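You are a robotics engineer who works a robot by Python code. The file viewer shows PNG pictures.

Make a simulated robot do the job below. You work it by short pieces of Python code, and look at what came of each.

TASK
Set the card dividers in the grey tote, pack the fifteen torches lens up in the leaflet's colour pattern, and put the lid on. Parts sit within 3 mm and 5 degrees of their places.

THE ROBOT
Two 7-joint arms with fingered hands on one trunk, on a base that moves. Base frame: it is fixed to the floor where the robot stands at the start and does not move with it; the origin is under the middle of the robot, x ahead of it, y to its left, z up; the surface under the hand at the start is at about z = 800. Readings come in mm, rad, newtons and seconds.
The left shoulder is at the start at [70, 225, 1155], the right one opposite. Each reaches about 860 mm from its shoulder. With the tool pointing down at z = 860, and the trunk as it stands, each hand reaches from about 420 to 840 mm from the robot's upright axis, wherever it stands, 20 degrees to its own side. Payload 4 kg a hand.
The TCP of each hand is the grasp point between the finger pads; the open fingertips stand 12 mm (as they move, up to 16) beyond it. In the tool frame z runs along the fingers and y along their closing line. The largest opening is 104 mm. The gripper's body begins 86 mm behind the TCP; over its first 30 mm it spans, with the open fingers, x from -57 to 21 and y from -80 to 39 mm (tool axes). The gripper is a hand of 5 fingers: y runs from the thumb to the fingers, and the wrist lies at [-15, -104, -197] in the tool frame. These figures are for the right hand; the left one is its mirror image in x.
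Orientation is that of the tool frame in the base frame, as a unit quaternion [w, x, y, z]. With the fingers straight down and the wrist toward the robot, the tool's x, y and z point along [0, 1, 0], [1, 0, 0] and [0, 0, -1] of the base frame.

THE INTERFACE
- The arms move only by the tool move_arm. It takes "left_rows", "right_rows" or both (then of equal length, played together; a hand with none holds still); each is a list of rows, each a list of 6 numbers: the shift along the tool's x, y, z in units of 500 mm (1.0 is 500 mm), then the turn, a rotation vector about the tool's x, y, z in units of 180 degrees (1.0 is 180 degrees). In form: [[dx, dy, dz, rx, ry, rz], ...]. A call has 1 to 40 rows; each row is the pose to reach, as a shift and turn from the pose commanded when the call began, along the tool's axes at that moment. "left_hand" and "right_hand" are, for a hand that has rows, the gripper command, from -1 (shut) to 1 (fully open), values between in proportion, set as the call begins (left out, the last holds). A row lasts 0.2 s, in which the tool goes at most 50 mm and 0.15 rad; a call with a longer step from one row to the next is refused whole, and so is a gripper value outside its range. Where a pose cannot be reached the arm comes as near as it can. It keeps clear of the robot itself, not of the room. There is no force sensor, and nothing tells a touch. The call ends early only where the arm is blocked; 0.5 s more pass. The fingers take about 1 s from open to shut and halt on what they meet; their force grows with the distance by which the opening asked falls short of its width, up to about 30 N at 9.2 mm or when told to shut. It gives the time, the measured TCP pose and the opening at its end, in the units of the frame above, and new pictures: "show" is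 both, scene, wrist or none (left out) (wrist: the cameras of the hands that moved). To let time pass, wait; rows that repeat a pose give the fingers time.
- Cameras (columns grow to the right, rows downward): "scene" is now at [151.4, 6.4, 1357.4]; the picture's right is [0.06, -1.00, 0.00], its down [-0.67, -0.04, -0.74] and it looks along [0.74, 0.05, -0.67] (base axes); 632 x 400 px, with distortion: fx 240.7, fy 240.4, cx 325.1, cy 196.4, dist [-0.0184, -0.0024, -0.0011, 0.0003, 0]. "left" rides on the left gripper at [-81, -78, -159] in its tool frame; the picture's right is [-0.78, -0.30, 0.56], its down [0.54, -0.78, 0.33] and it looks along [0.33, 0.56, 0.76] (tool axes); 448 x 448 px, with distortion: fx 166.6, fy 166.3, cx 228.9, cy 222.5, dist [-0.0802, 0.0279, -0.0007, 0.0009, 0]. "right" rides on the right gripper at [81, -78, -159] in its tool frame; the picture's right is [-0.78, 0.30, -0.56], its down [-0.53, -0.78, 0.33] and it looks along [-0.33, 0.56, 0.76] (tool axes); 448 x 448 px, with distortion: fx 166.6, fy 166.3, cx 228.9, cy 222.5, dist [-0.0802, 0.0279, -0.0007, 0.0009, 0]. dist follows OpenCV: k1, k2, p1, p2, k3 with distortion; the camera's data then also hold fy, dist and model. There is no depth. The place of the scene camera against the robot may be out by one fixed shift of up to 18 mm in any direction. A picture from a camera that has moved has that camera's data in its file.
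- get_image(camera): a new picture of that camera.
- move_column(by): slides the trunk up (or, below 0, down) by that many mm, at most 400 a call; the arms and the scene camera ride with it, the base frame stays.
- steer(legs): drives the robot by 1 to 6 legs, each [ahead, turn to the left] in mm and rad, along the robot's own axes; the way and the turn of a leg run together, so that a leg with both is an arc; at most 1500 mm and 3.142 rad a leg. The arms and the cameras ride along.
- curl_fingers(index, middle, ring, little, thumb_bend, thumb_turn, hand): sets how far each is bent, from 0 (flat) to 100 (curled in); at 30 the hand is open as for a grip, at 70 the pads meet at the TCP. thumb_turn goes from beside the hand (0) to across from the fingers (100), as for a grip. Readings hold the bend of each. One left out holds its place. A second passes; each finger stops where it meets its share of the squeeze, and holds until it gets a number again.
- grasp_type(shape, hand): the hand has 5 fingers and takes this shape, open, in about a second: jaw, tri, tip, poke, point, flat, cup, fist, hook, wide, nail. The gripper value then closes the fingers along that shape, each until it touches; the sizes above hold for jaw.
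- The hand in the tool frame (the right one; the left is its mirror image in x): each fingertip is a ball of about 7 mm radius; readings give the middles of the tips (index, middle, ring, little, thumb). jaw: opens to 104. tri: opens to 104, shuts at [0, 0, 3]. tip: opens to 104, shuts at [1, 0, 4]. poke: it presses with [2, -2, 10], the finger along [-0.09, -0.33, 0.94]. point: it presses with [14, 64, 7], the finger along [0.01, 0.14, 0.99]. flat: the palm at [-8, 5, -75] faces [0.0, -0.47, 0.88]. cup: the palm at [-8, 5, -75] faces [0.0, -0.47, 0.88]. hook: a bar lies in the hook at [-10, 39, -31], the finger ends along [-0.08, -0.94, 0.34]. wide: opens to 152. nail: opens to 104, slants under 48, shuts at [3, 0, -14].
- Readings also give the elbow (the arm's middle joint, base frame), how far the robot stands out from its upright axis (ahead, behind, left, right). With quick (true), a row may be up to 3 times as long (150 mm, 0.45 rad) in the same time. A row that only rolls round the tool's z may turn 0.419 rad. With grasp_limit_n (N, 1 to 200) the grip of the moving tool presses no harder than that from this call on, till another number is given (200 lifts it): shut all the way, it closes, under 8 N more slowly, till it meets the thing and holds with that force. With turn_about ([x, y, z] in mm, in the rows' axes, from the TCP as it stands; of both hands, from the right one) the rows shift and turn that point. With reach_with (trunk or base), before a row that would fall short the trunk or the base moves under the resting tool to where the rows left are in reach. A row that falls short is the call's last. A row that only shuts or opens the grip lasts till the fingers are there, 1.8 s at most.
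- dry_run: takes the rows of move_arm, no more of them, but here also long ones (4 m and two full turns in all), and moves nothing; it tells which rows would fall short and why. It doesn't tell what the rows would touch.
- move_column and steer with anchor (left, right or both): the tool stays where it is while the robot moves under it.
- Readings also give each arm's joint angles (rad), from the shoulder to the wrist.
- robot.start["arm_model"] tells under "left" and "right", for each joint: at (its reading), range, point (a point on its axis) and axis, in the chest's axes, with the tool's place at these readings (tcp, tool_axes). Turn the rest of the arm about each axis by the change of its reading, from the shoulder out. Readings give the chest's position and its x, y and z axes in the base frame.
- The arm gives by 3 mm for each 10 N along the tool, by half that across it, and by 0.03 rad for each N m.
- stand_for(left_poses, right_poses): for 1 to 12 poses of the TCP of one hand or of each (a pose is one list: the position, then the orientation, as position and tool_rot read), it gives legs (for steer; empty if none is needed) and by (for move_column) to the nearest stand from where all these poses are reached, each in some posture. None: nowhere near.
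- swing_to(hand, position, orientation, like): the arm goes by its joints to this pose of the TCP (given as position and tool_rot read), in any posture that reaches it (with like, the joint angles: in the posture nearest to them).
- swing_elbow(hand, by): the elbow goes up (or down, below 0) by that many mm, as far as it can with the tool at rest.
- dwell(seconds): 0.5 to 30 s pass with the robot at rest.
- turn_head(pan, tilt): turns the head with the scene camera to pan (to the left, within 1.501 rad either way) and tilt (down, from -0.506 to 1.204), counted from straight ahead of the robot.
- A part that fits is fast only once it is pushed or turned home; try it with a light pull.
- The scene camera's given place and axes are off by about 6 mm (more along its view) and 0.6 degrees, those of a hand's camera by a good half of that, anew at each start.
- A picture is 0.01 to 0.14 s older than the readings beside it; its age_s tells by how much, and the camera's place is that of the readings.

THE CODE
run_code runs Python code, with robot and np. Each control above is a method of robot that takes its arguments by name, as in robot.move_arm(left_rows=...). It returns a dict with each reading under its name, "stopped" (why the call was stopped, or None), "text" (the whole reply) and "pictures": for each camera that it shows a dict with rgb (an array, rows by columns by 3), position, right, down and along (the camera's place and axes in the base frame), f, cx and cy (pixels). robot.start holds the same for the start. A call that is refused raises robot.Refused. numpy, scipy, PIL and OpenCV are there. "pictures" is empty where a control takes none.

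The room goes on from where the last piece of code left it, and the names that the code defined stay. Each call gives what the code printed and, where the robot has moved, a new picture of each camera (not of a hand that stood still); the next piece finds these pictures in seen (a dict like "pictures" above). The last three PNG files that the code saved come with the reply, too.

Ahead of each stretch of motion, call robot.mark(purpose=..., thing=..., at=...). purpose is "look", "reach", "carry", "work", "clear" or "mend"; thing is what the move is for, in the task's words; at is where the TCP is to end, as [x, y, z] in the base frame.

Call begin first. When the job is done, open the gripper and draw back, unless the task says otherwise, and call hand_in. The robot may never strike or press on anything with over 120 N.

Request:
begin()

```text
The code runs in /workdir/runs/start0.
t: 0.0
left_position: [488.7, 142.8, 1100.1]
left_tool_rot: [0.0, 0.706, 0.708, -0.001]
left_opening: 103.7
left_shape: jaw
left_bend: [30.0, 30.0, 30.0, 30.0, 30.0, 97.0]
left_fingertips: [[-6.6, 58.0, 3.1], [11.4, 59.2, 3.4], [28.2, 59.7, -0.3], [43.1, 57.8, -19.4], [-0.6, -58.3, 1.1]]
left_joint angles: [1.574, 0.735, -1.072, 2.11, 1.183, -1.827, 1.208]
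left_elbow: [327.6, 435.2, 1167.4]
right_position: [441.7, -220.8, 1065.7]
right_tool_rot: [0.001, 0.707, 0.707, 0.0]
right_opening: 103.4
right_shape: jaw
right_bend: [30.0, 30.0, 30.0, 30.0, 30.0, 97.0]
right_fingertips: [[6.2, 58.1, 2.0], [-10.6, 59.1, 4.2], [-27.9, 59.2, -0.1], [-42.9, 57.3, -18.8], [0.3, -58.6, 2.6]]
right_joint angles: [1.475, 1.077, -1.028, 2.335, 1.243, -1.7, 1.145]
right_elbow: [241.6, -507.6, 1148.1]
trunk travel left (down, up): [-650.0, 290.0]
robot x, y, heading: [-2.8, 1.9, 0.002]
stands out: [564.0, 270.0, 508.0, 579.0]
chest position: [-0.3, 1.0, 1155.0]
chest axes: [[1.0, 0.0, -0.0002], [0.0, 1.0, 0.0], [0.0002, 0.0, 1.0]]
head pan, tilt: [0.063, 0.733]
at 0 s; pictures: scene, right, left
```

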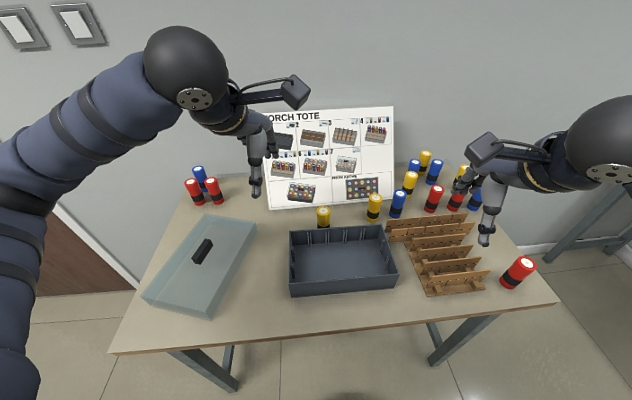

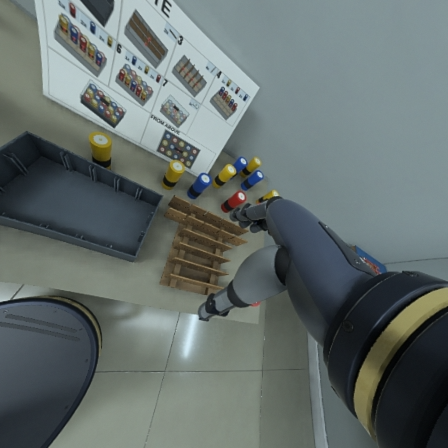

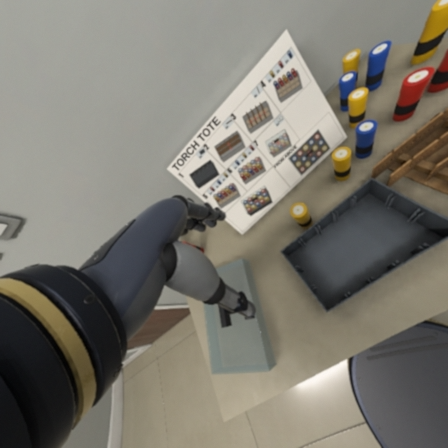

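```python
from PIL import Image
import cv2, json
print(robot.start.keys())
P=robot.start['pictures']
for k,v in P.items():
    print(k,{a:(b if a!='rgb' else b.shape) for a,b in v.items()})
def crop(p,box,s,name):
    im=Image.fromarray(p['rgb'] if isinstance(p,dict) else p).crop(box)
    im=im.resize((im.width*s,im.height*s),Image.BICUBIC)
    im.save(name)
crop(P['scene'],(255,95,405,215),8,'a.png')
crop(P['scene'],(270,140,550,310),5,'b.png')
crop(P['right'],(0,0,290,320),4,'c.png')
print(json.dumps(robot.start['arm_model'],default=str))
```

```text
dict_keys(['stopped', 'text', 't', 'left_position', 'left_tool_rot', 'left_opening', 'left_shape', 'left_bend', 'left_fingertips', 'left_joint angles', 'left_elbow', 'right_position', 'right_tool_rot', 'right_opening', 'right_shape', 'right_bend', 'right_fingertips', 'right_joint angles', 'right_elbow', 'trunk travel left (down, up)', 'robot x, y, heading', 'stands out', 'chest position', 'chest axes', 'head pan, tilt', 'pictures', 'arm_model'])
scene {'position': array([ 151.4,    6.4, 1357.4]), 'right': array([ 0.0635, -0.998 ,  0.    ]), 'down': array([-0.6674, -0.0424, -0.7435]), 'along': array([ 0.742 ,  0.0473, -0.6687]), 'f': 240.7, 'cx': 325.1, 'cy': 196.4, 'fy': 240.4, 'dist': array([-0.0184, -0.0024, -0.0011,  0.0003,  0.    ]), 'model': 'radial', 'age_s': 0.02, 'rgb': (400, 632, 3)}
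right {'position': array([ 363. , -139.2, 1225. ]), 'right': array([ 0.2963, -0.7764,  0.5563]), 'down': array([-0.7763, -0.535 , -0.3333]), 'along': array([ 0.5564, -0.3331, -0.7612]), 'f': 166.6, 'cx': 228.9, 'cy': 222.5, 'fy': 166.3, 'dist': array([-0.0802,  0.0279, -0.0007,  0.0009,  0.    ]), 'model': 'radial', 'age_s': 0.04, 'rgb': (448, 448, 3)}
left {'position': array([ 410.8,   60.7, 1259.3]), 'right': array([-0.2938, -0.7778, -0.5558]), 'down': array([-0.7785,  0.532 , -0.333 ]), 'along': array([ 0.5547,  0.3348, -0.7617]), 'f': 166.6, 'cx': 228.9, 'cy': 222.5, 'fy': 166.3, 'dist': array([-0.0802,  0.0279, -0.0007,  0.0009,  0.    ]), 'model': 'radial', 'age_s': 0.029, 'rgb': (448, 448, 3)}
{"left": {"at": [1.57359, 0.73478, -1.07233, 2.1094, 1.18281, -1.82684, 1.2069], "range": [[-1.15192, 2.96706], [-0.40143, 2.56563], [-2.56563, 2.56563], [0.03491, 2.51327], [-2.86234, 2.86234], [-2.00713, 2.00713], [-3.00197, 3.00197]], "point": [[69.8, 155.0, 0.1], [69.8, 225.0, 0.1], [143.3, 291.4, 0.3], [326.4, 433.2, 10.4], [357.4, 348.4, 56.1], [383.5, 158.0, 142.7], [416.6, 158.0, 98.8]], "axis": [[0.0, -1.0, 0.0], [-0.003, 0.0, 1.0], [-0.742, -0.6704, -0.0022], [0.3231, -0.3547, -0.8774], [-0.1236, 0.9033, -0.4108], [-0.7462, -0.3575, -0.5616], [-0.6015, 0.0005, 0.7989]], "slides": [false, false, false, false, false, false, false], "tcp": [487.9, 142.8, -54.6], "tool_axes": [[-0.001, 1.0, -0.0014], [1.0, 0.001, -0.0004], [-0.0004, -0.0014, -1.0]]}, "right": {"at": [1.4748, 1.07757, -1.02782, 2.33612, 1.24267, -1.7003, 1.14441], "range": [[-1.15192, 2.96706], [-0.40143, 2.56563], [-2.56563, 2.56563], [0.03491, 2.51327], [-2.86234, 2.86234], [-2.00713, 2.00713], [-3.00197, 3.00197]], "point": [[69.8, -155.0, 0.1], [69.8, -225.0, 0.1], [116.5, -312.2, -4.4], [241.4, -507.5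, -6.0], [284.1, -425.1, 34.2], [336.9, -234.8, 108.0], [370.0, -234.8, 64.1]], "axis": [[0.0, -1.0, 0.0], [-0.0957, 0.0, -0.9954], [0.4714, -0.8808, -0.0453], [-0.371, -0.2446, 0.8958], [0.2505, 0.9026, 0.3502], [0.727, -0.4142, 0.5477], [0.6017, -0.0001, -0.7988]], "slides": [false, false, false, false, false, false, false], "tcp": [441.3, -219.8, -89.2], "tool_axes": [[0.0007, 1.0, 0.0004], [1.0, -0.0007, -0.0002], [-0.0002, 0.0004, -1.0]]}}
at 0 s; pictures: a.png, b.png, c.png
```

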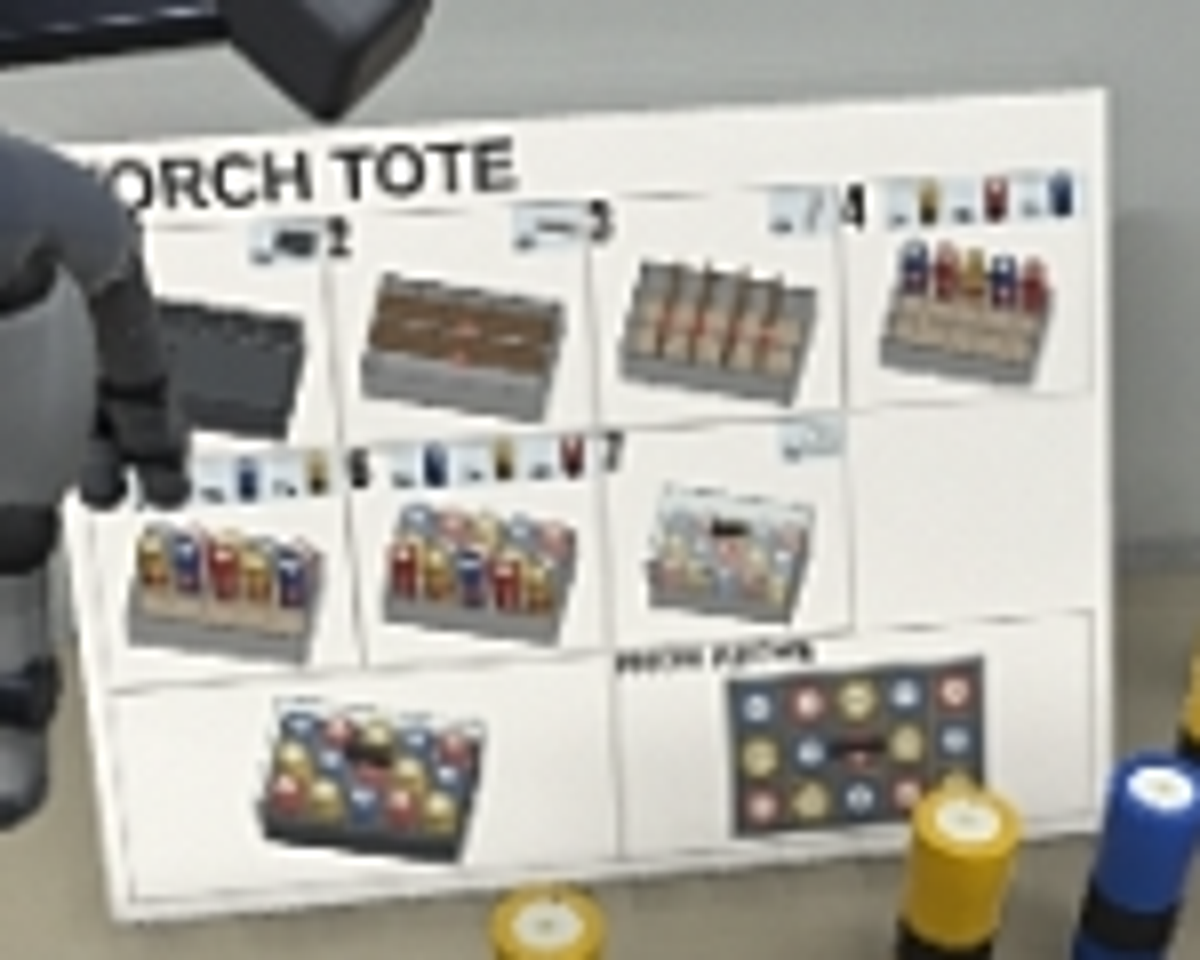

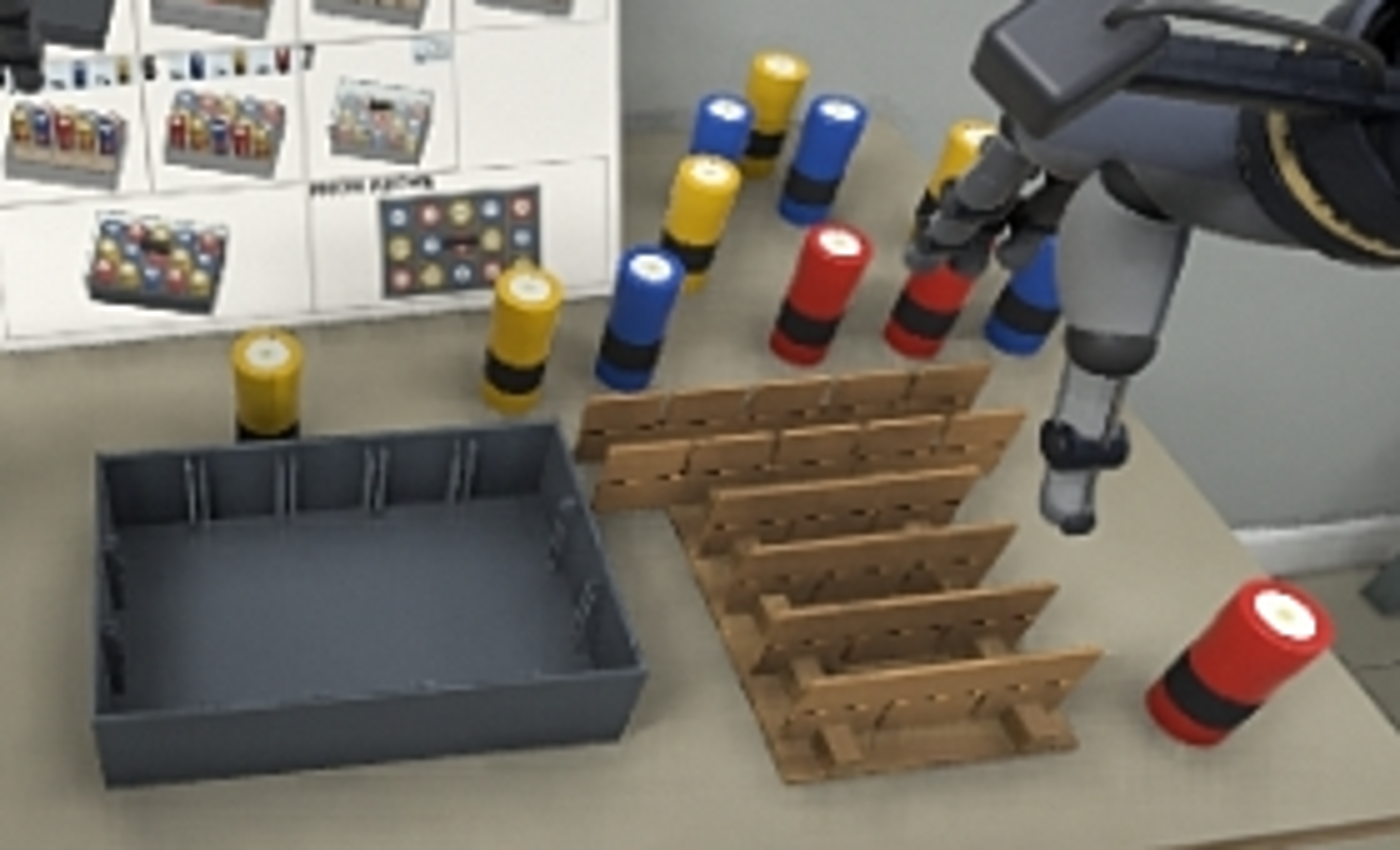

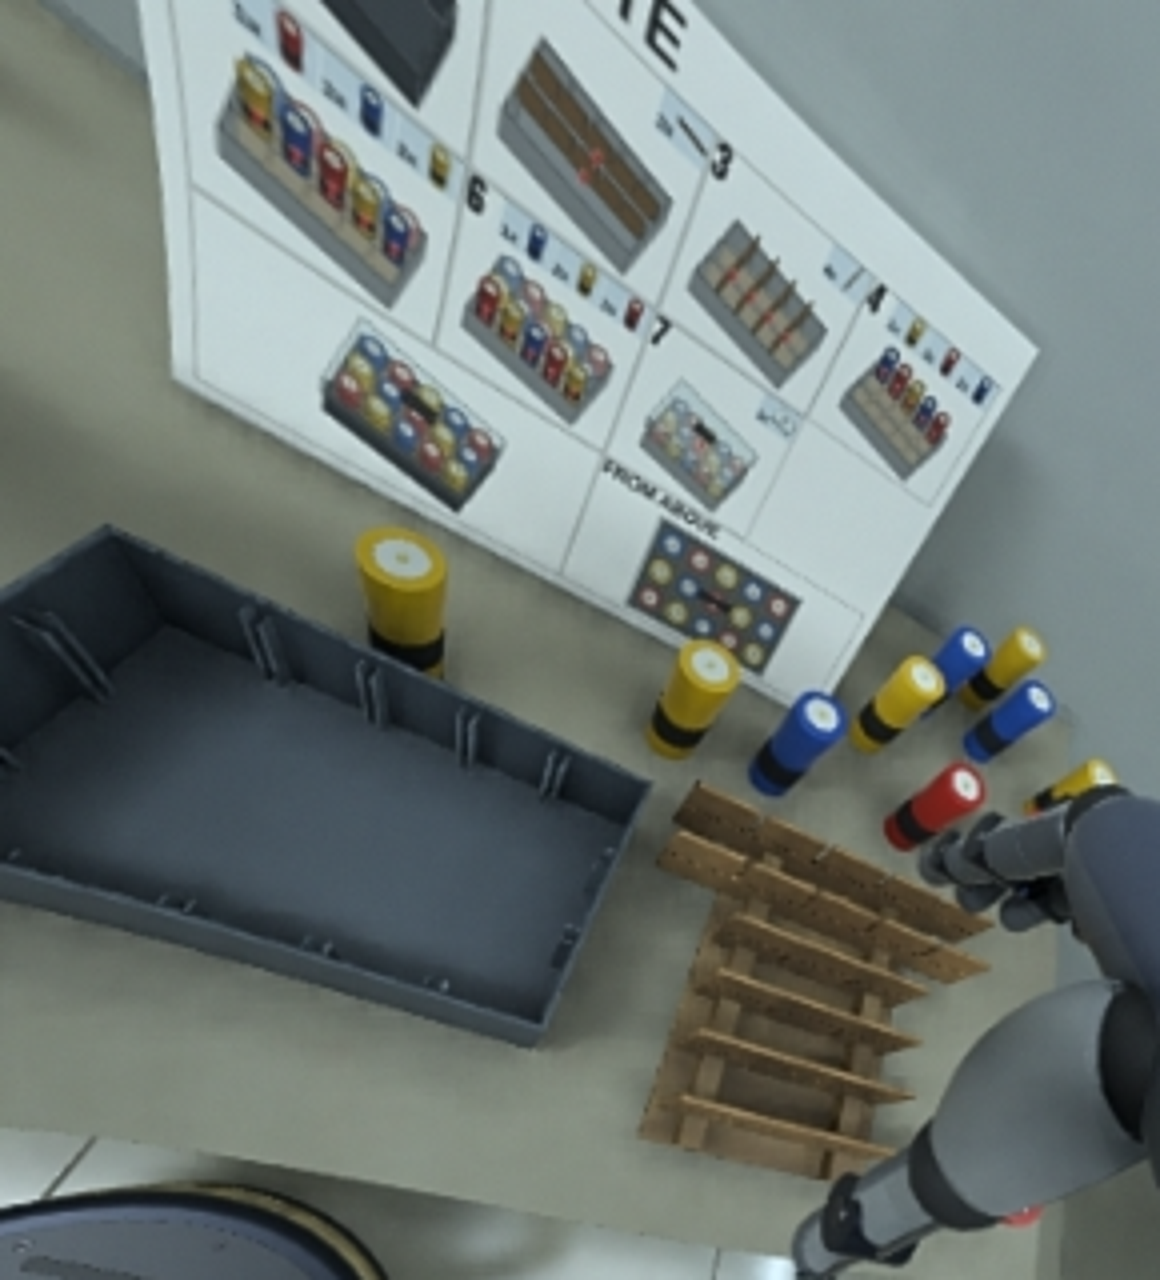

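```python
import time
def avg(cam,n=6):
    ims=[]
    for i in range(n):
        r=robot.get_image(camera=cam)
        p=r['pictures'][cam]
        ims.append(p['rgb'].astype(float))
    q=dict(p); q['rgb']=np.clip(np.mean(ims,0)+.5,0,255).astype(np.uint8)
    print(cam,'noise',np.std(ims,0).mean(), r.get('t'))
    return q
S0=avg('scene'); R0=avg('right'); L0=avg('left')
print({a:b for a,b in S0.items() if a!='rgb'})
def crop(p,box,s,name,grid=0,gamma=1.0):
    a=p['rgb'] if isinstance(p,dict) else p
    if gamma!=1: a=(255*(a/255.)**gamma).astype(np.uint8)
    im=Image.fromarray(a).crop(box)
    im=im.resize((im.width*s,im.height*s),Image.BICUBIC)
    if grid:
        from PIL import ImageDraw
        d=ImageDraw.Draw(im)
        for u in range((box[0]//grid+1)*grid,box[2],grid):
            x=(u-box[0]+.5)*s; d.line([(x,0),(x,8)],fill=(255,255,0)); d.text((x+2,8),str(u),fill=(255,255,0))
        for v in range((box[1]//grid+1)*grid,box[3],grid):
            y=(v-box[1]+.5)*s; d.line([(0,y),(8,y)],fill=(255,255,0)); d.text((10,y-5),str(v),fill=(255,255,0))
    im.save(name)
crop(S0,(280,210,410,305),10,'a.png',10,0.7)
crop(S0,(375,200,505,305),10,'b.png',10)
crop(L0,(150,20,448,390),4,'c.png',20)
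```

```text
scene noise 0.6949907160405288 None
right noise 5.493258884068157 None
left noise 4.0457821674684835 None
{'position': array([ 151.4,    6.4, 1357.4]), 'right': array([ 0.0635, -0.998 ,  0.    ]), 'down': array([-0.6674, -0.0424, -0.7435]), 'along': array([ 0.742 ,  0.0473, -0.6687]), 'f': 240.7, 'cx': 325.1, 'cy': 196.4, 'fy': 240.4, 'dist': array([-0.0184, -0.0024, -0.0011,  0.0003,  0.    ]), 'model': 'radial', 'age_s': 0.02}
at 0 s; pictures: a.png, b.png, c.png
```

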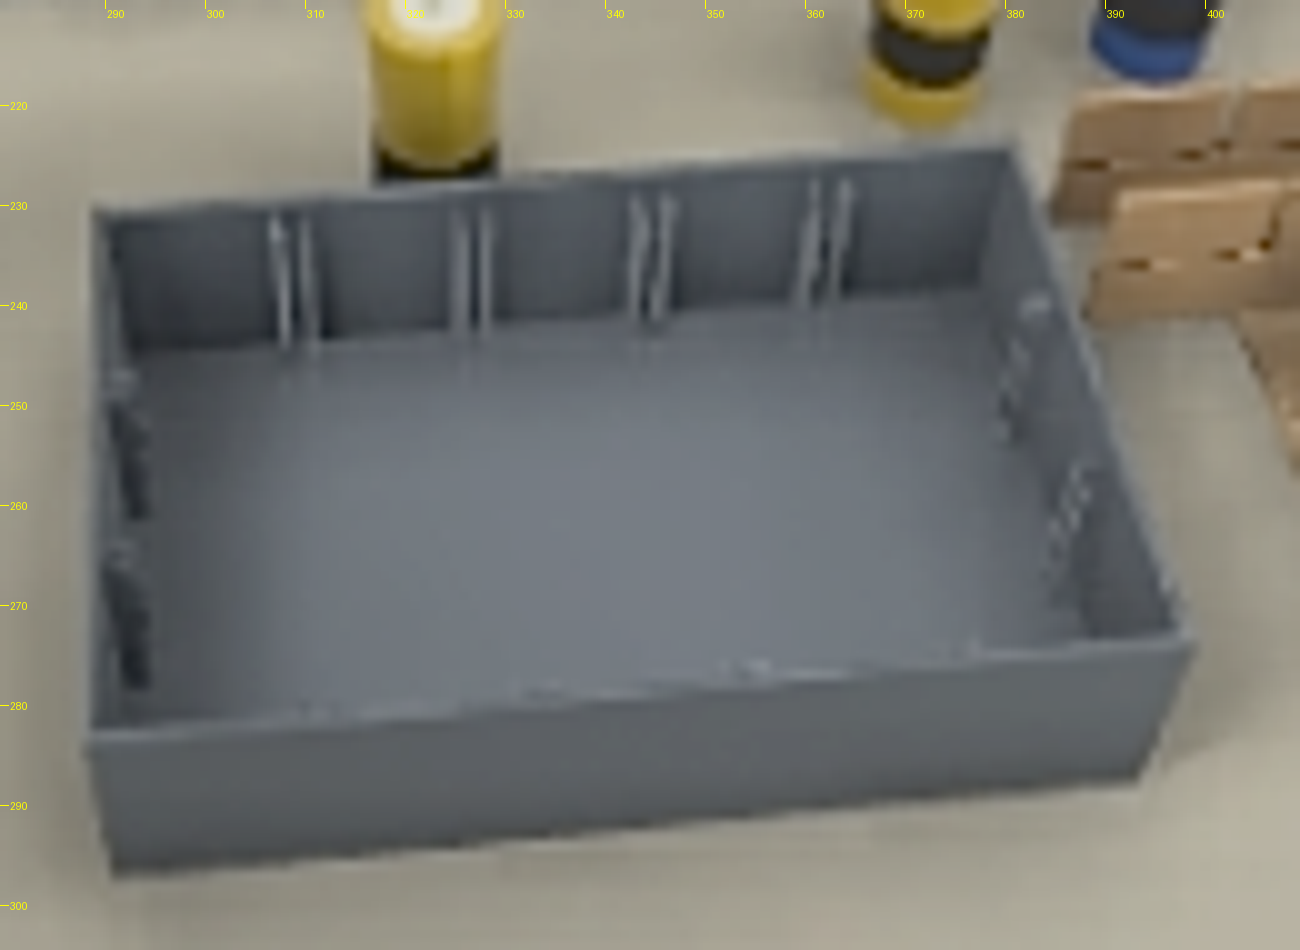

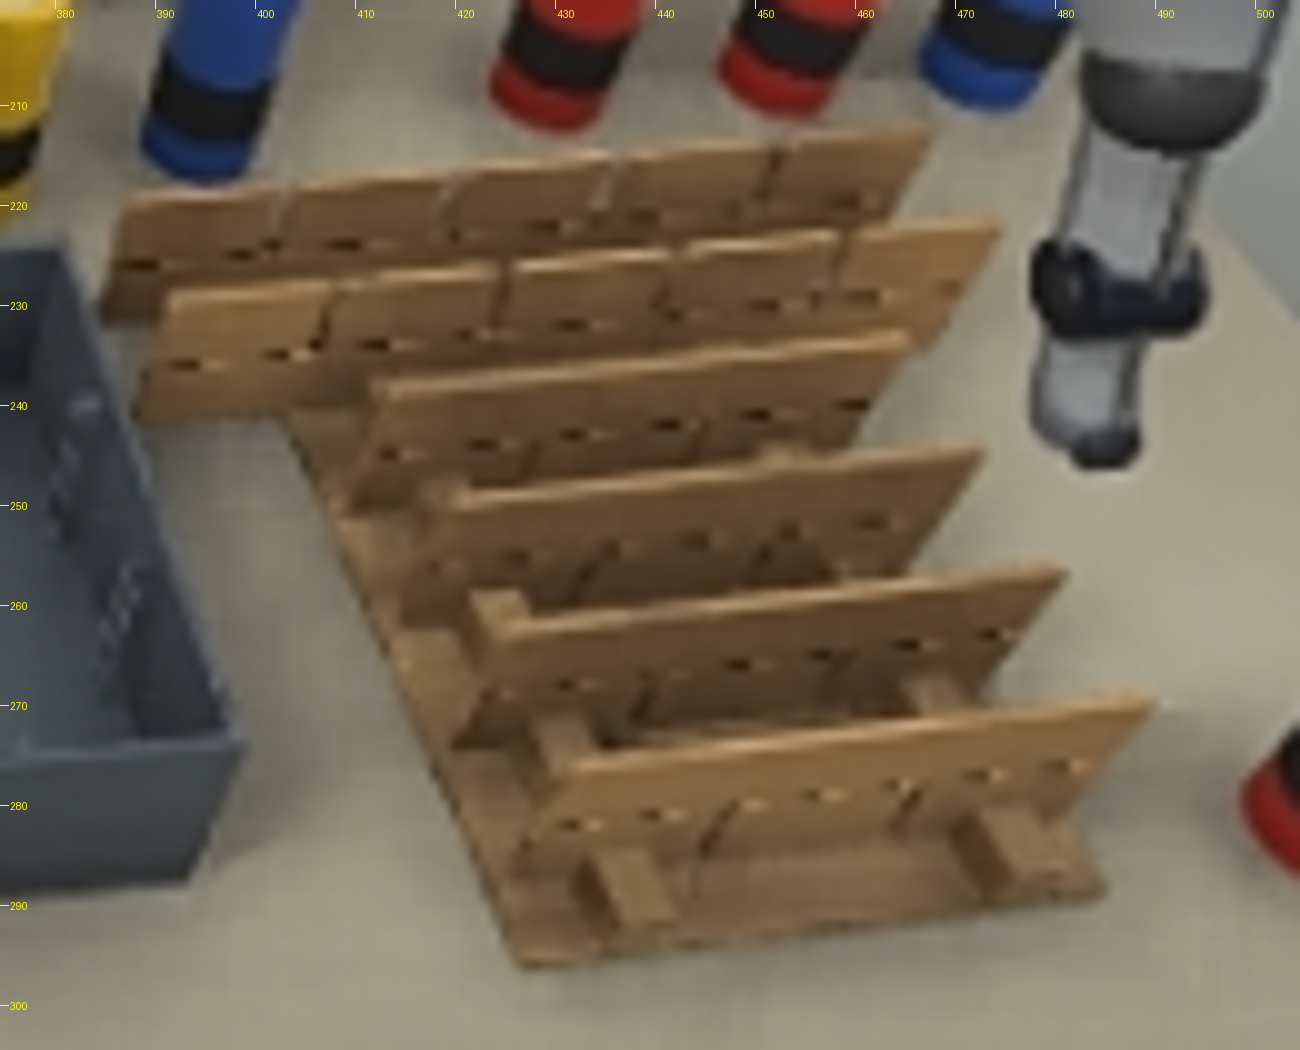

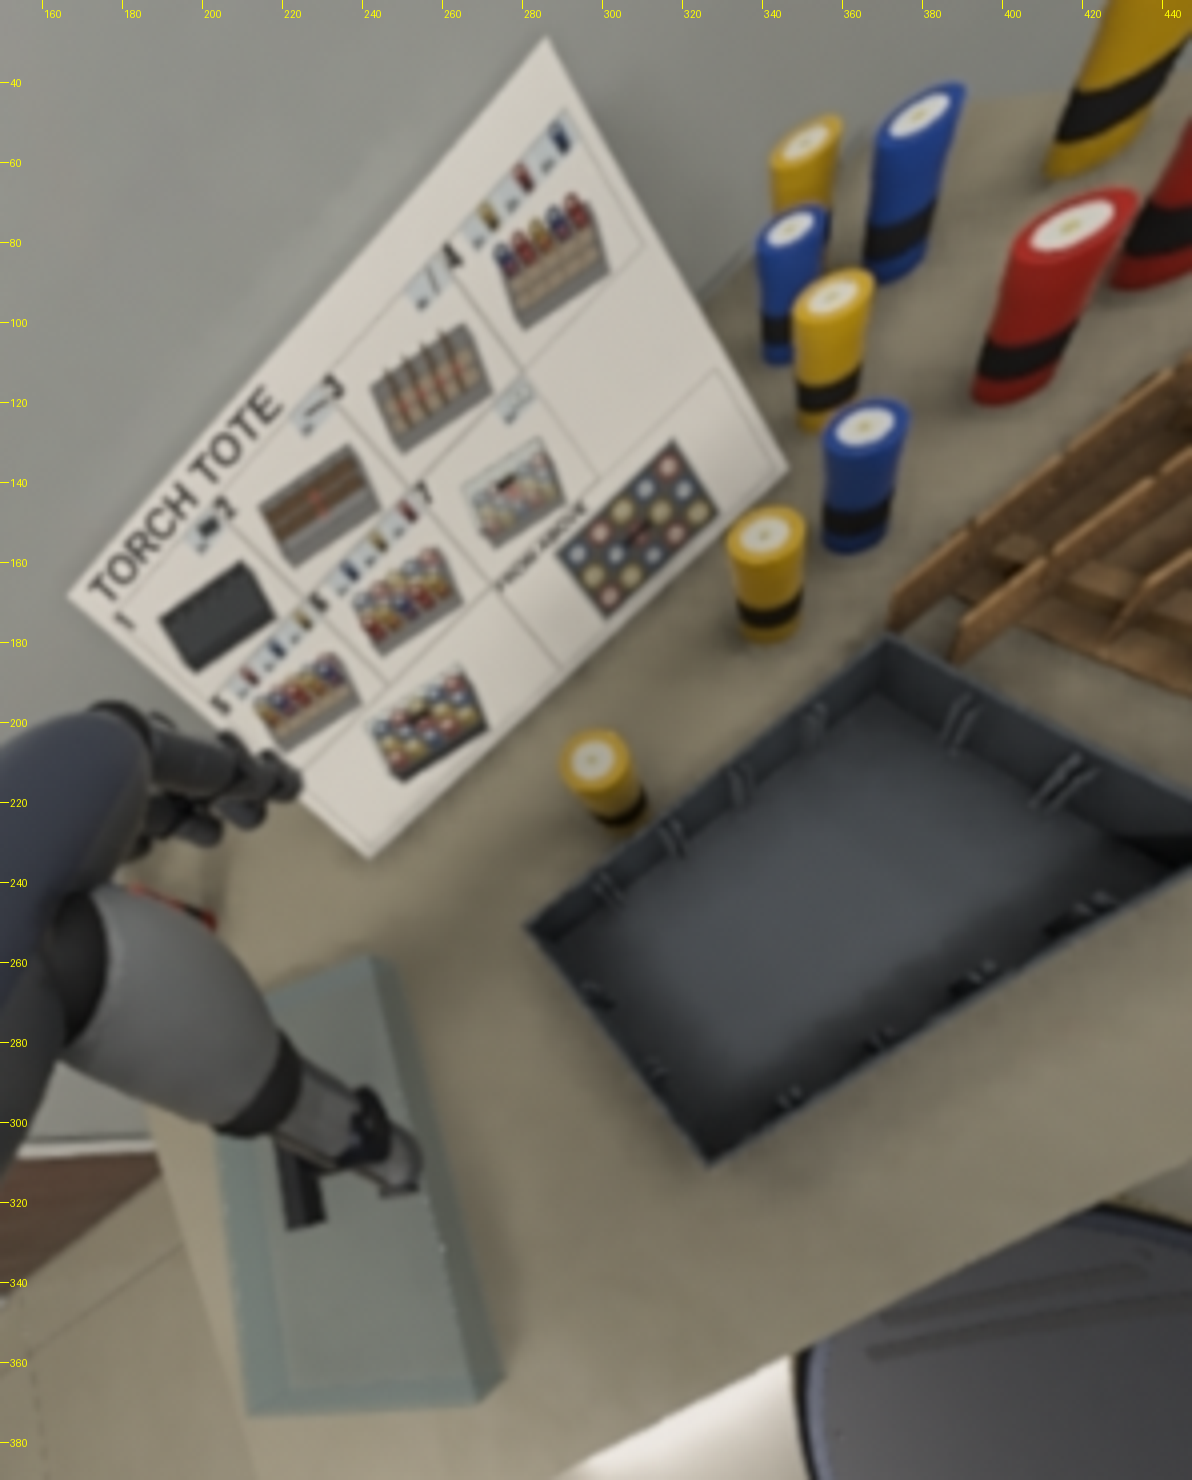

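```python
crop(R0,(0,120,175,270),8,'a.png',10,0.7)
crop(R0,(150,145,290,305),9,'b.png',10,0.8)
crop(S0,(130,155,280,330),8,'c.png',10)
```

```text
at 0 s; pictures: a.png, b.png, c.png
```

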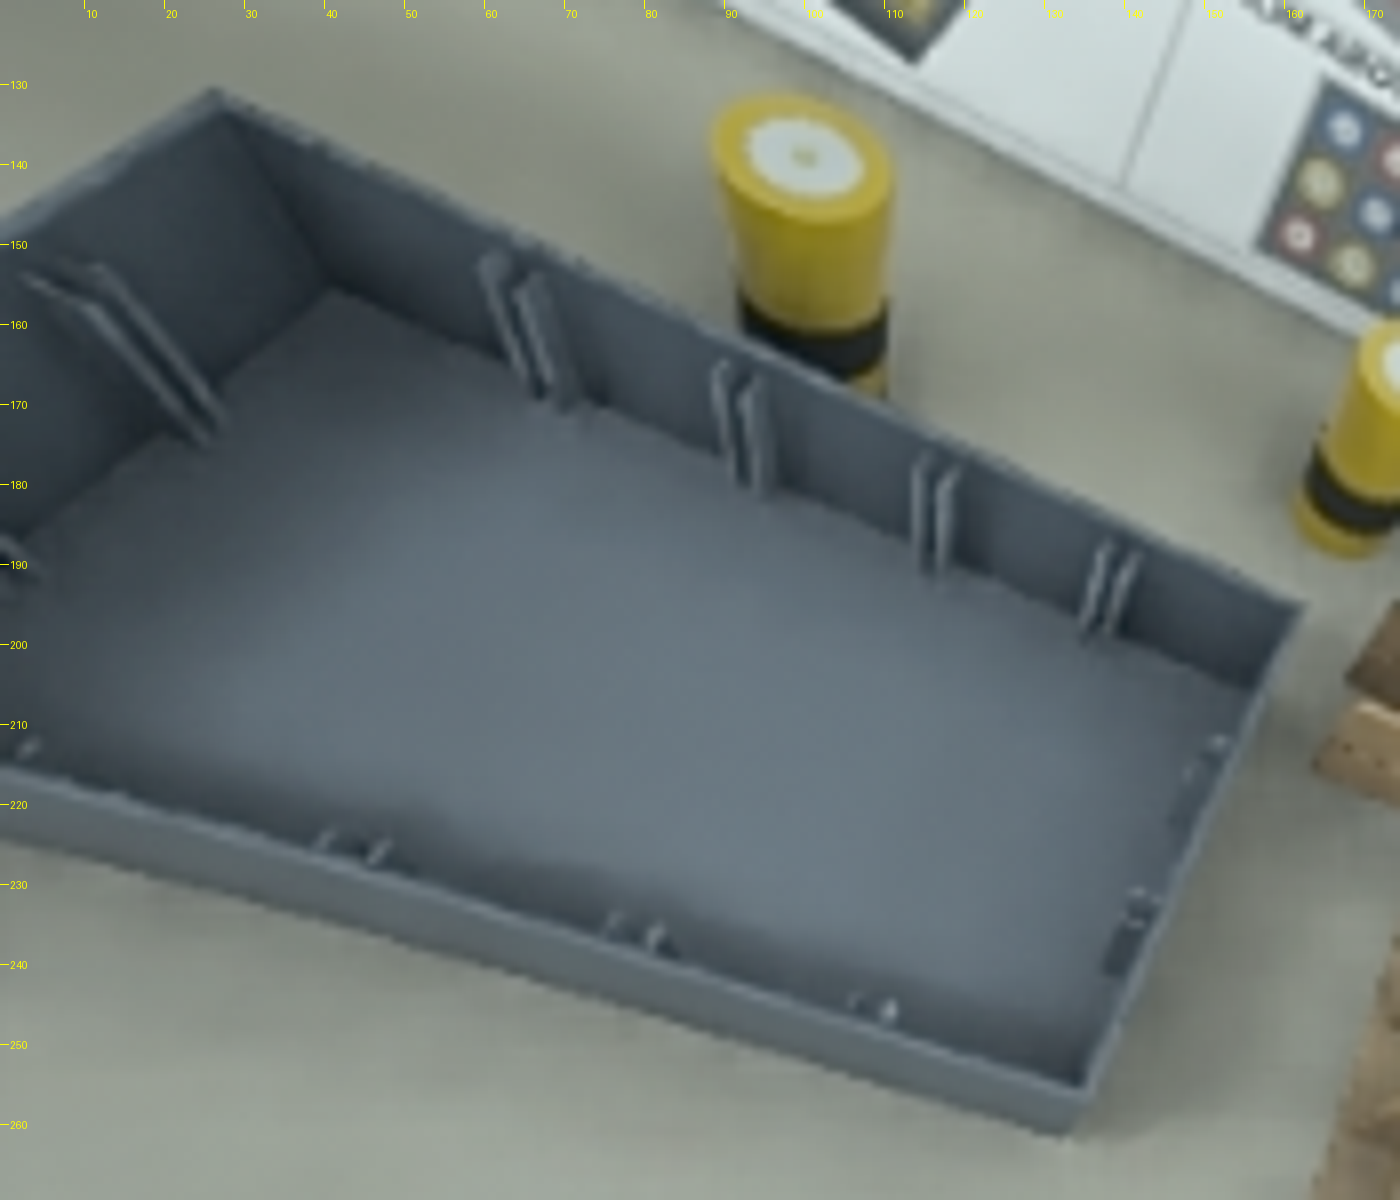

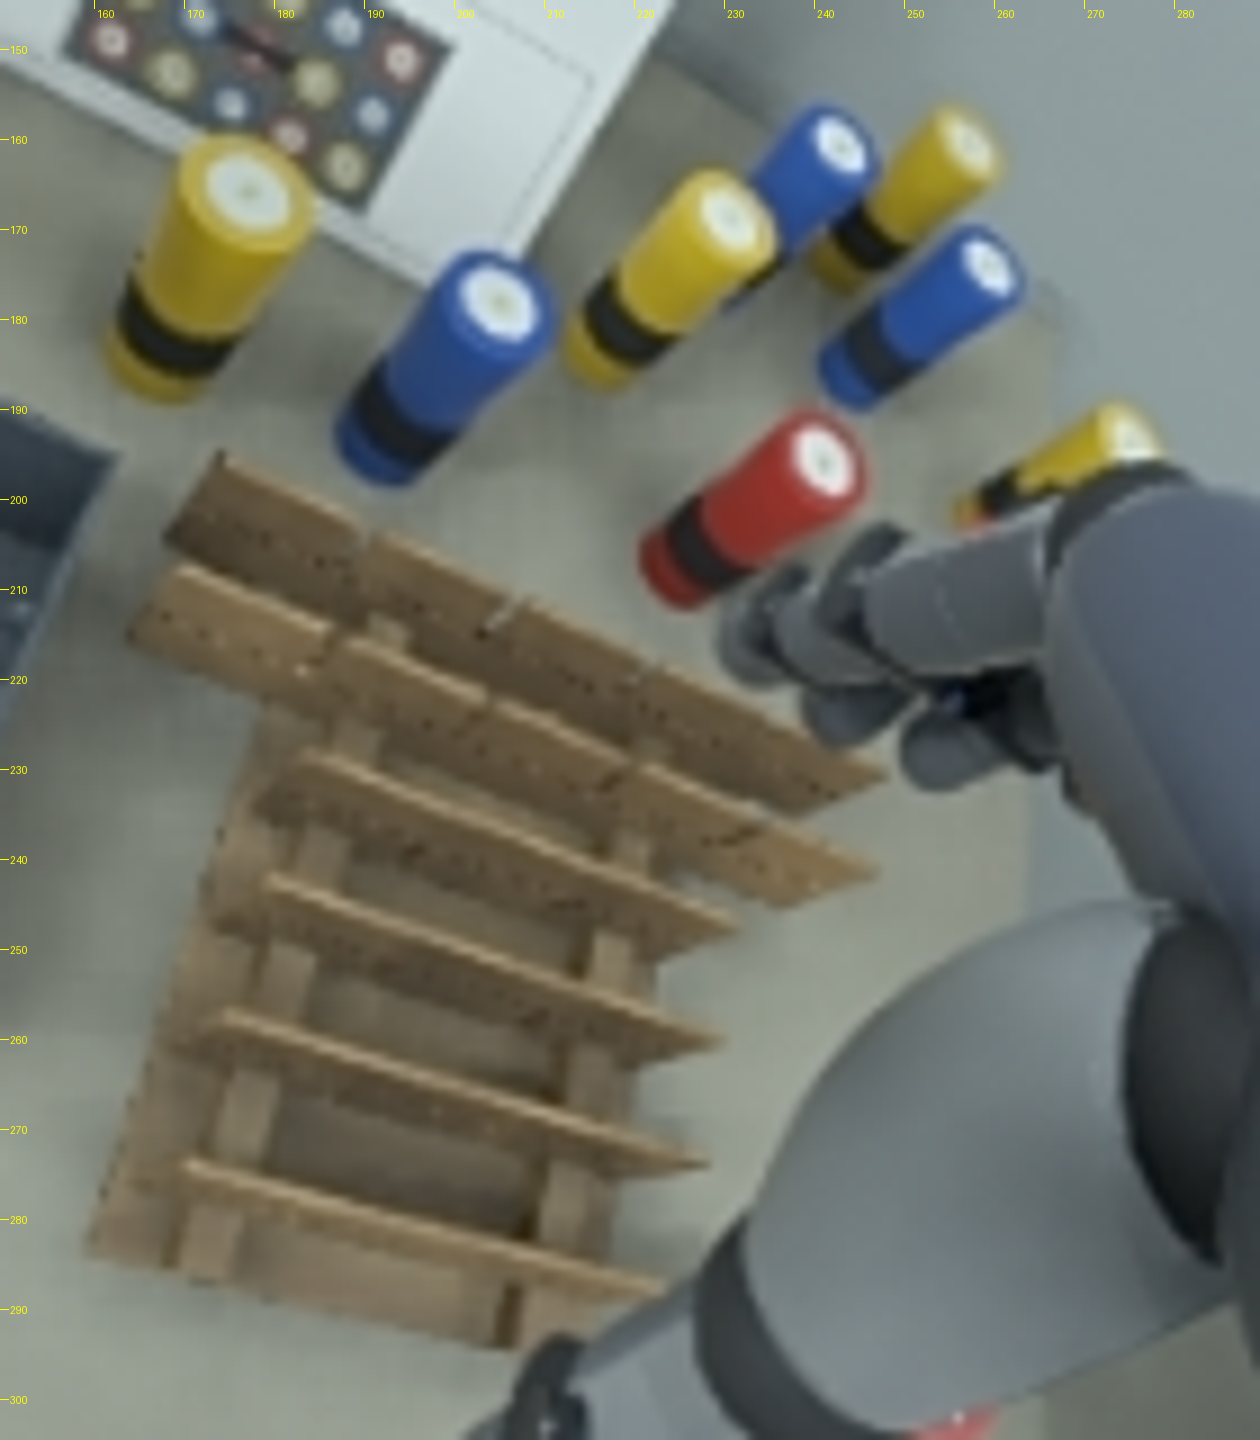

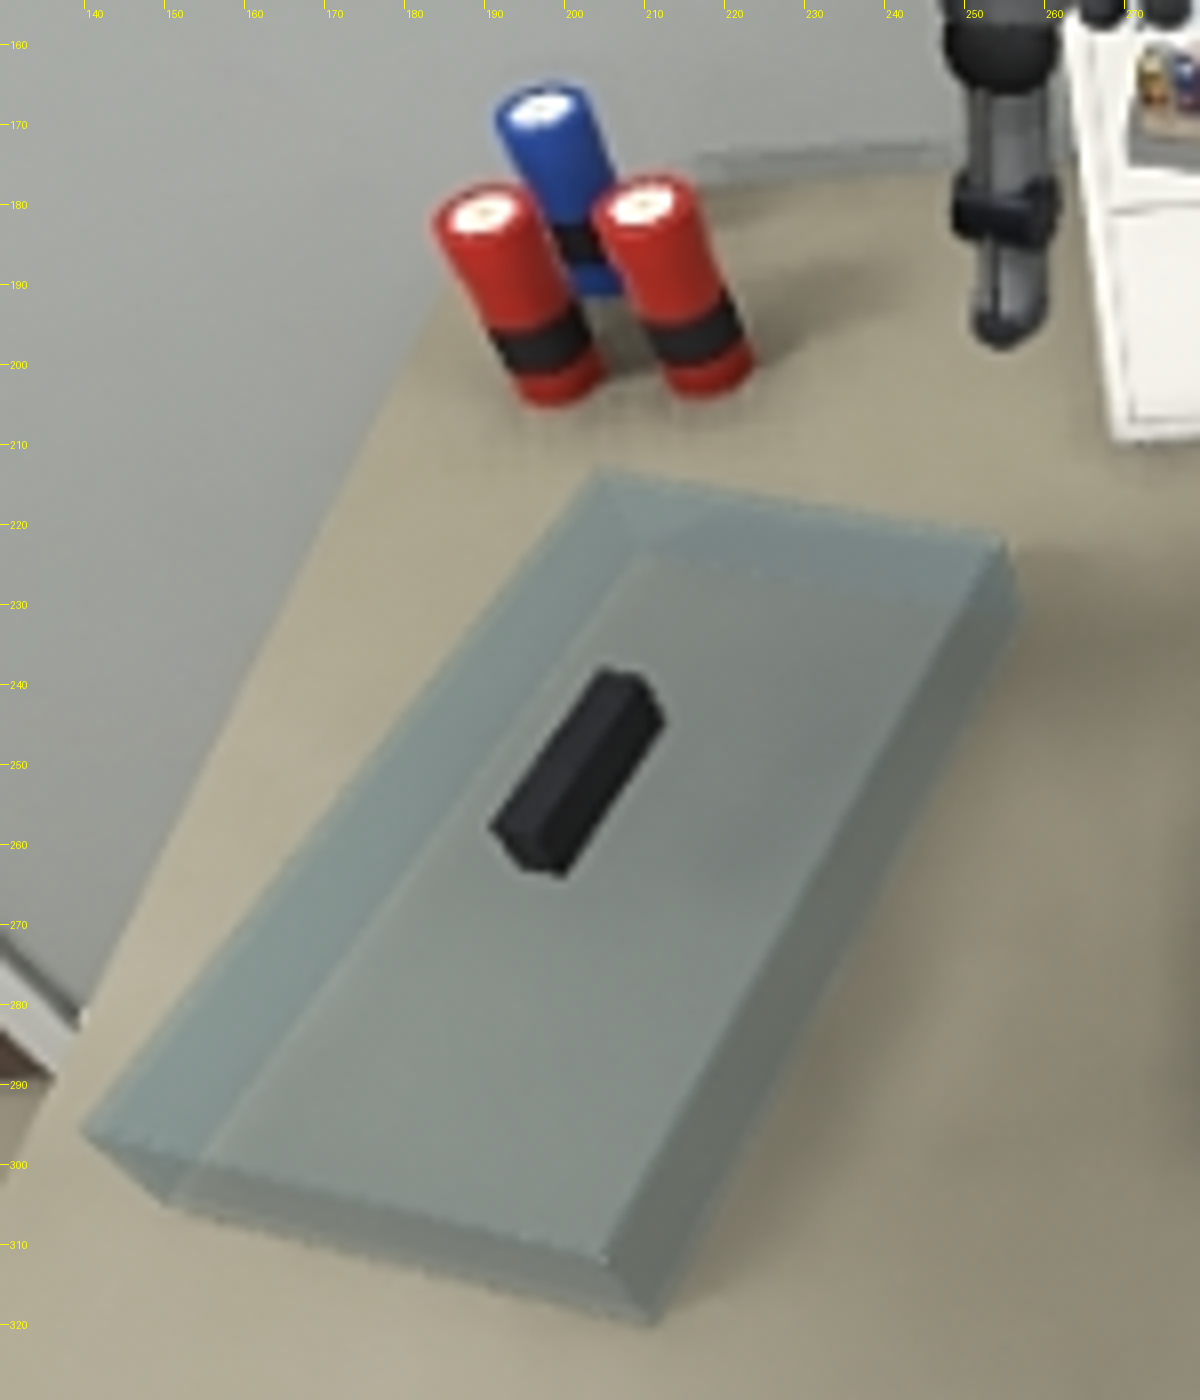

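```python
from scipy.spatial.transform import Rotation as Rot
from scipy.optimize import least_squares
from scipy import ndimage as ndi
np.set_printoptions(precision=2,suppress=True,linewidth=160)
def camR(p):
    M=np.array([p['right'],p['down'],p['along']]).T
    u,s,vt=np.linalg.svd(M); return u@vt
CORR={'scene':np.zeros(6),'left':np.zeros(6),'right':np.zeros(6)}
S0['cam']='scene';R0['cam']='right';L0['cam']='left'
def pose(p,corr=None):
    c=(corr or CORR)[p['cam']]
    R=camR(p)
    return np.array(p['position'])+R@c[:3], R@Rot.from_rotvec(c[3:]).as_matrix()
def proj(p,X,corr=None):
    t,R=pose(p,corr)
    X=np.asarray(X,float); Y=(X-t)@R
    x=Y[...,0]/Y[...,2]; y=Y[...,1]/Y[...,2]
    k1,k2,p1,p2,k3=p['dist']; r2=x*x+y*y; g=1+k1*r2+k2*r2*r2+k3*r2**3
    xd=x*g+2*p1*x*y+p2*(r2+2*x*x); yd=y*g+p1*(r2+2*y*y)+2*p2*x*y
    return np.stack([p['f']*xd+p['cx'],p['fy']*yd+p['cy']],-1)
def ray(p,uv,corr=None):
    t,R=pose(p,corr)
    xd=(uv[0]-p['cx'])/p['f']; yd=(uv[1]-p['cy'])/p['fy']; x,y=xd,yd
    k1,k2,p1,p2,k3=p['dist']
    for i in range(50):
        r2=x*x+y*y; g=1+k1*r2+k2*r2*r2+k3*r2**3
        x,y=(xd-2*p1*x*y-p2*(r2+2*x*x))/g,(yd-p1*(r2+2*y*y)-2*p2*x*y)/g
    d=R@np.array([x,y,1.]); return t,d/np.linalg.norm(d)
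def onz(p,uv,z):
    t,d=ray(p,uv); return t+d*(z-t[2])/d[2]
def tri(obs):
    A=np.zeros((3,3));b=np.zeros(3)
    for p,uv in obs:
        t,d=ray(p,uv); M=np.eye(3)-np.outer(d,d); A+=M;b+=M@t
    return np.linalg.solve(A,b)
def lens(p,uv,r=9):
    a=p['rgb'].astype(float); u0,v0=int(round(uv[0])),int(round(uv[1]))
    x0,y0=max(u0-r,0),max(v0-r,0)
    w=a[y0:v0+r+1,x0:u0+r+1].min(2)
    W=cv2.resize(w,None,fx=6,fy=6,interpolation=cv2.INTER_CUBIC)
    cy,cx=(v0-y0)*6+3,(u0-x0)*6+3
    hi=W[cy-12:cy+13,cx-12:cx+13].max()
    for fr in (0.66,0.72,0.8,0.86):
        m=ndi.binary_fill_holes(W>hi*fr); l,n=ndi.label(m); k=l[cy,cx]
        if k==0: continue
        m=l==k
        if m[0].any() or m[-1].any() or m[:,0].any() or m[:,-1].any(): continue
        yy,xx=np.nonzero(m); return np.array([x0+(xx.mean()+.5)/6-.5,y0+(yy.mean()+.5)/6-.5])
    return None
crop(S0,(355,140,545,295),7,'a.png',10)
def c2p(box,s,xy): return (box[0]+xy[0]/s-.5,box[1]+xy[1]/s-.5)
TS={'Y1':(323,210),'Y2':(376,197),'B1':(399.5,193),'Y3':(411.5,173.5),'B2':(414.5,161.5),'Y4':(425.5,153),'B3':(437,161.5),'R1':(437.5,188),'R3':(526.5,262),'R4':(190,181),'R5':(210,180),'B5':(197,168)}
TR={'Y1':(100,139),'Y2':(177,165.5),'B1':(205,178),'Y3':(230.5,168.5),'B2':(243,160.5),'Y4':(257,160.5),'B3':(259.5,174),'R1':(241,196)}
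TL={'Y1':(297.5,209.5),'Y2':(340.5,153),'B1':(365.5,126),'Y3':(357,93.5),'B2':(347,76.5),'Y4':(350.5,55),'B3':(379,48),'R1':(417.5,76)}
OBS={}
for p,T in ((S0,TS),(R0,TR),(L0,TL)):
    for k,uv in T.items():
        q=lens(p,uv,13 if p is not S0 else 9); print(p['cam'],k,uv,q)
        if q is not None: OBS.setdefault(k,[]).append((p,q))
for k,o in OBS.items():
    if len(o)>1:
        X=tri(o); print(k,X,[proj(p,X)-uv for p,uv in o])
```

```text
scene Y1 (323, 210) [322.95 210.15]
scene Y2 (376, 197) [375.43 197.06]
scene B1 (399.5, 193) [399.82 193.03]
scene Y3 (411.5, 173.5) [411.6  173.69]
scene B2 (414.5, 161.5) [414.98 161.5 ]
scene Y4 (425.5, 153) [425.79 152.46]
scene B3 (437, 161.5) [437.41 161.67]
scene R1 (437.5, 188) [437.46 188.16]
scene R3 (526.5, 262) [526.65 262.5 ]
scene R4 (190, 181) [189.94 181.27]
scene R5 (210, 180) [209.83 180.21]
scene B5 (197, 168) [197.12 168.22]
right Y1 (100, 139) [100.03 139.15]
right Y2 (177, 165.5) [177.15 165.88]
right B1 (205, 178) [205.02 178.23]
right Y3 (230.5, 168.5) [230.77 168.77]
right B2 (243, 160.5) [242.91 160.78]
right Y4 (257, 160.5) [257.54 160.53]
right B3 (259.5, 174) [259.41 174.19]
right R1 (241, 196) [241.05 195.79]
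left Y1 (297.5, 209.5) [297.75 209.52]
left Y2 (340.5, 153) [340.79 153.21]
left B1 (365.5, 126) [365.81 126.18]
left Y3 (357, 93.5) [357.56  93.68]
left B2 (347, 76.5) [347.09  76.77]
left Y4 (350.5, 55) [350.85  55.  ]
left B3 (379, 48) [379.4   48.35]
left R1 (417.5, 76) [417.66  75.99]
Y1 [592.2   43.89 904.21] [array([-1.43,  1.91]), array([ 0.56, -2.5 ]), array([ 1.84, -1.37])]
Y2 [ 657.4  -100.02  900.03] [array([-1.11,  1.77]), array([ 0.77, -1.41]), array([ 1.27, -1.41])]
B1 [ 681.18 -172.83  898.56] [array([-0.84,  1.68]), array([ 0.71, -1.19]), array([ 1.08, -1.35])]
Y3 [ 779.09 -225.3   897.55] [array([-1.06,  1.54]), array([ 0.72, -0.63]), array([ 0.8 , -1.64])]
B2 [ 854.22 -251.9   896.05] [array([-1.07,  1.11]), array([ 0.71, -0.26]), array([ 0.57, -1.27])]
Y4 [ 917.53 -304.27  894.99] [array([-0.95,  1.04]), array([ 0.53, -0.09]), array([ 0.43, -1.51])]
B3 [ 859.63 -329.45  895.18] [array([-0.96,  1.11]), array([ 0.64, -0.21]), array([ 0.66, -1.54])]
R1 [ 712.18 -289.07  897.76] [array([-0.64,  1.44]), array([ 0.58, -0.81]), array([ 1.29, -1.68])]
at 0 s; pictures: a.png
```

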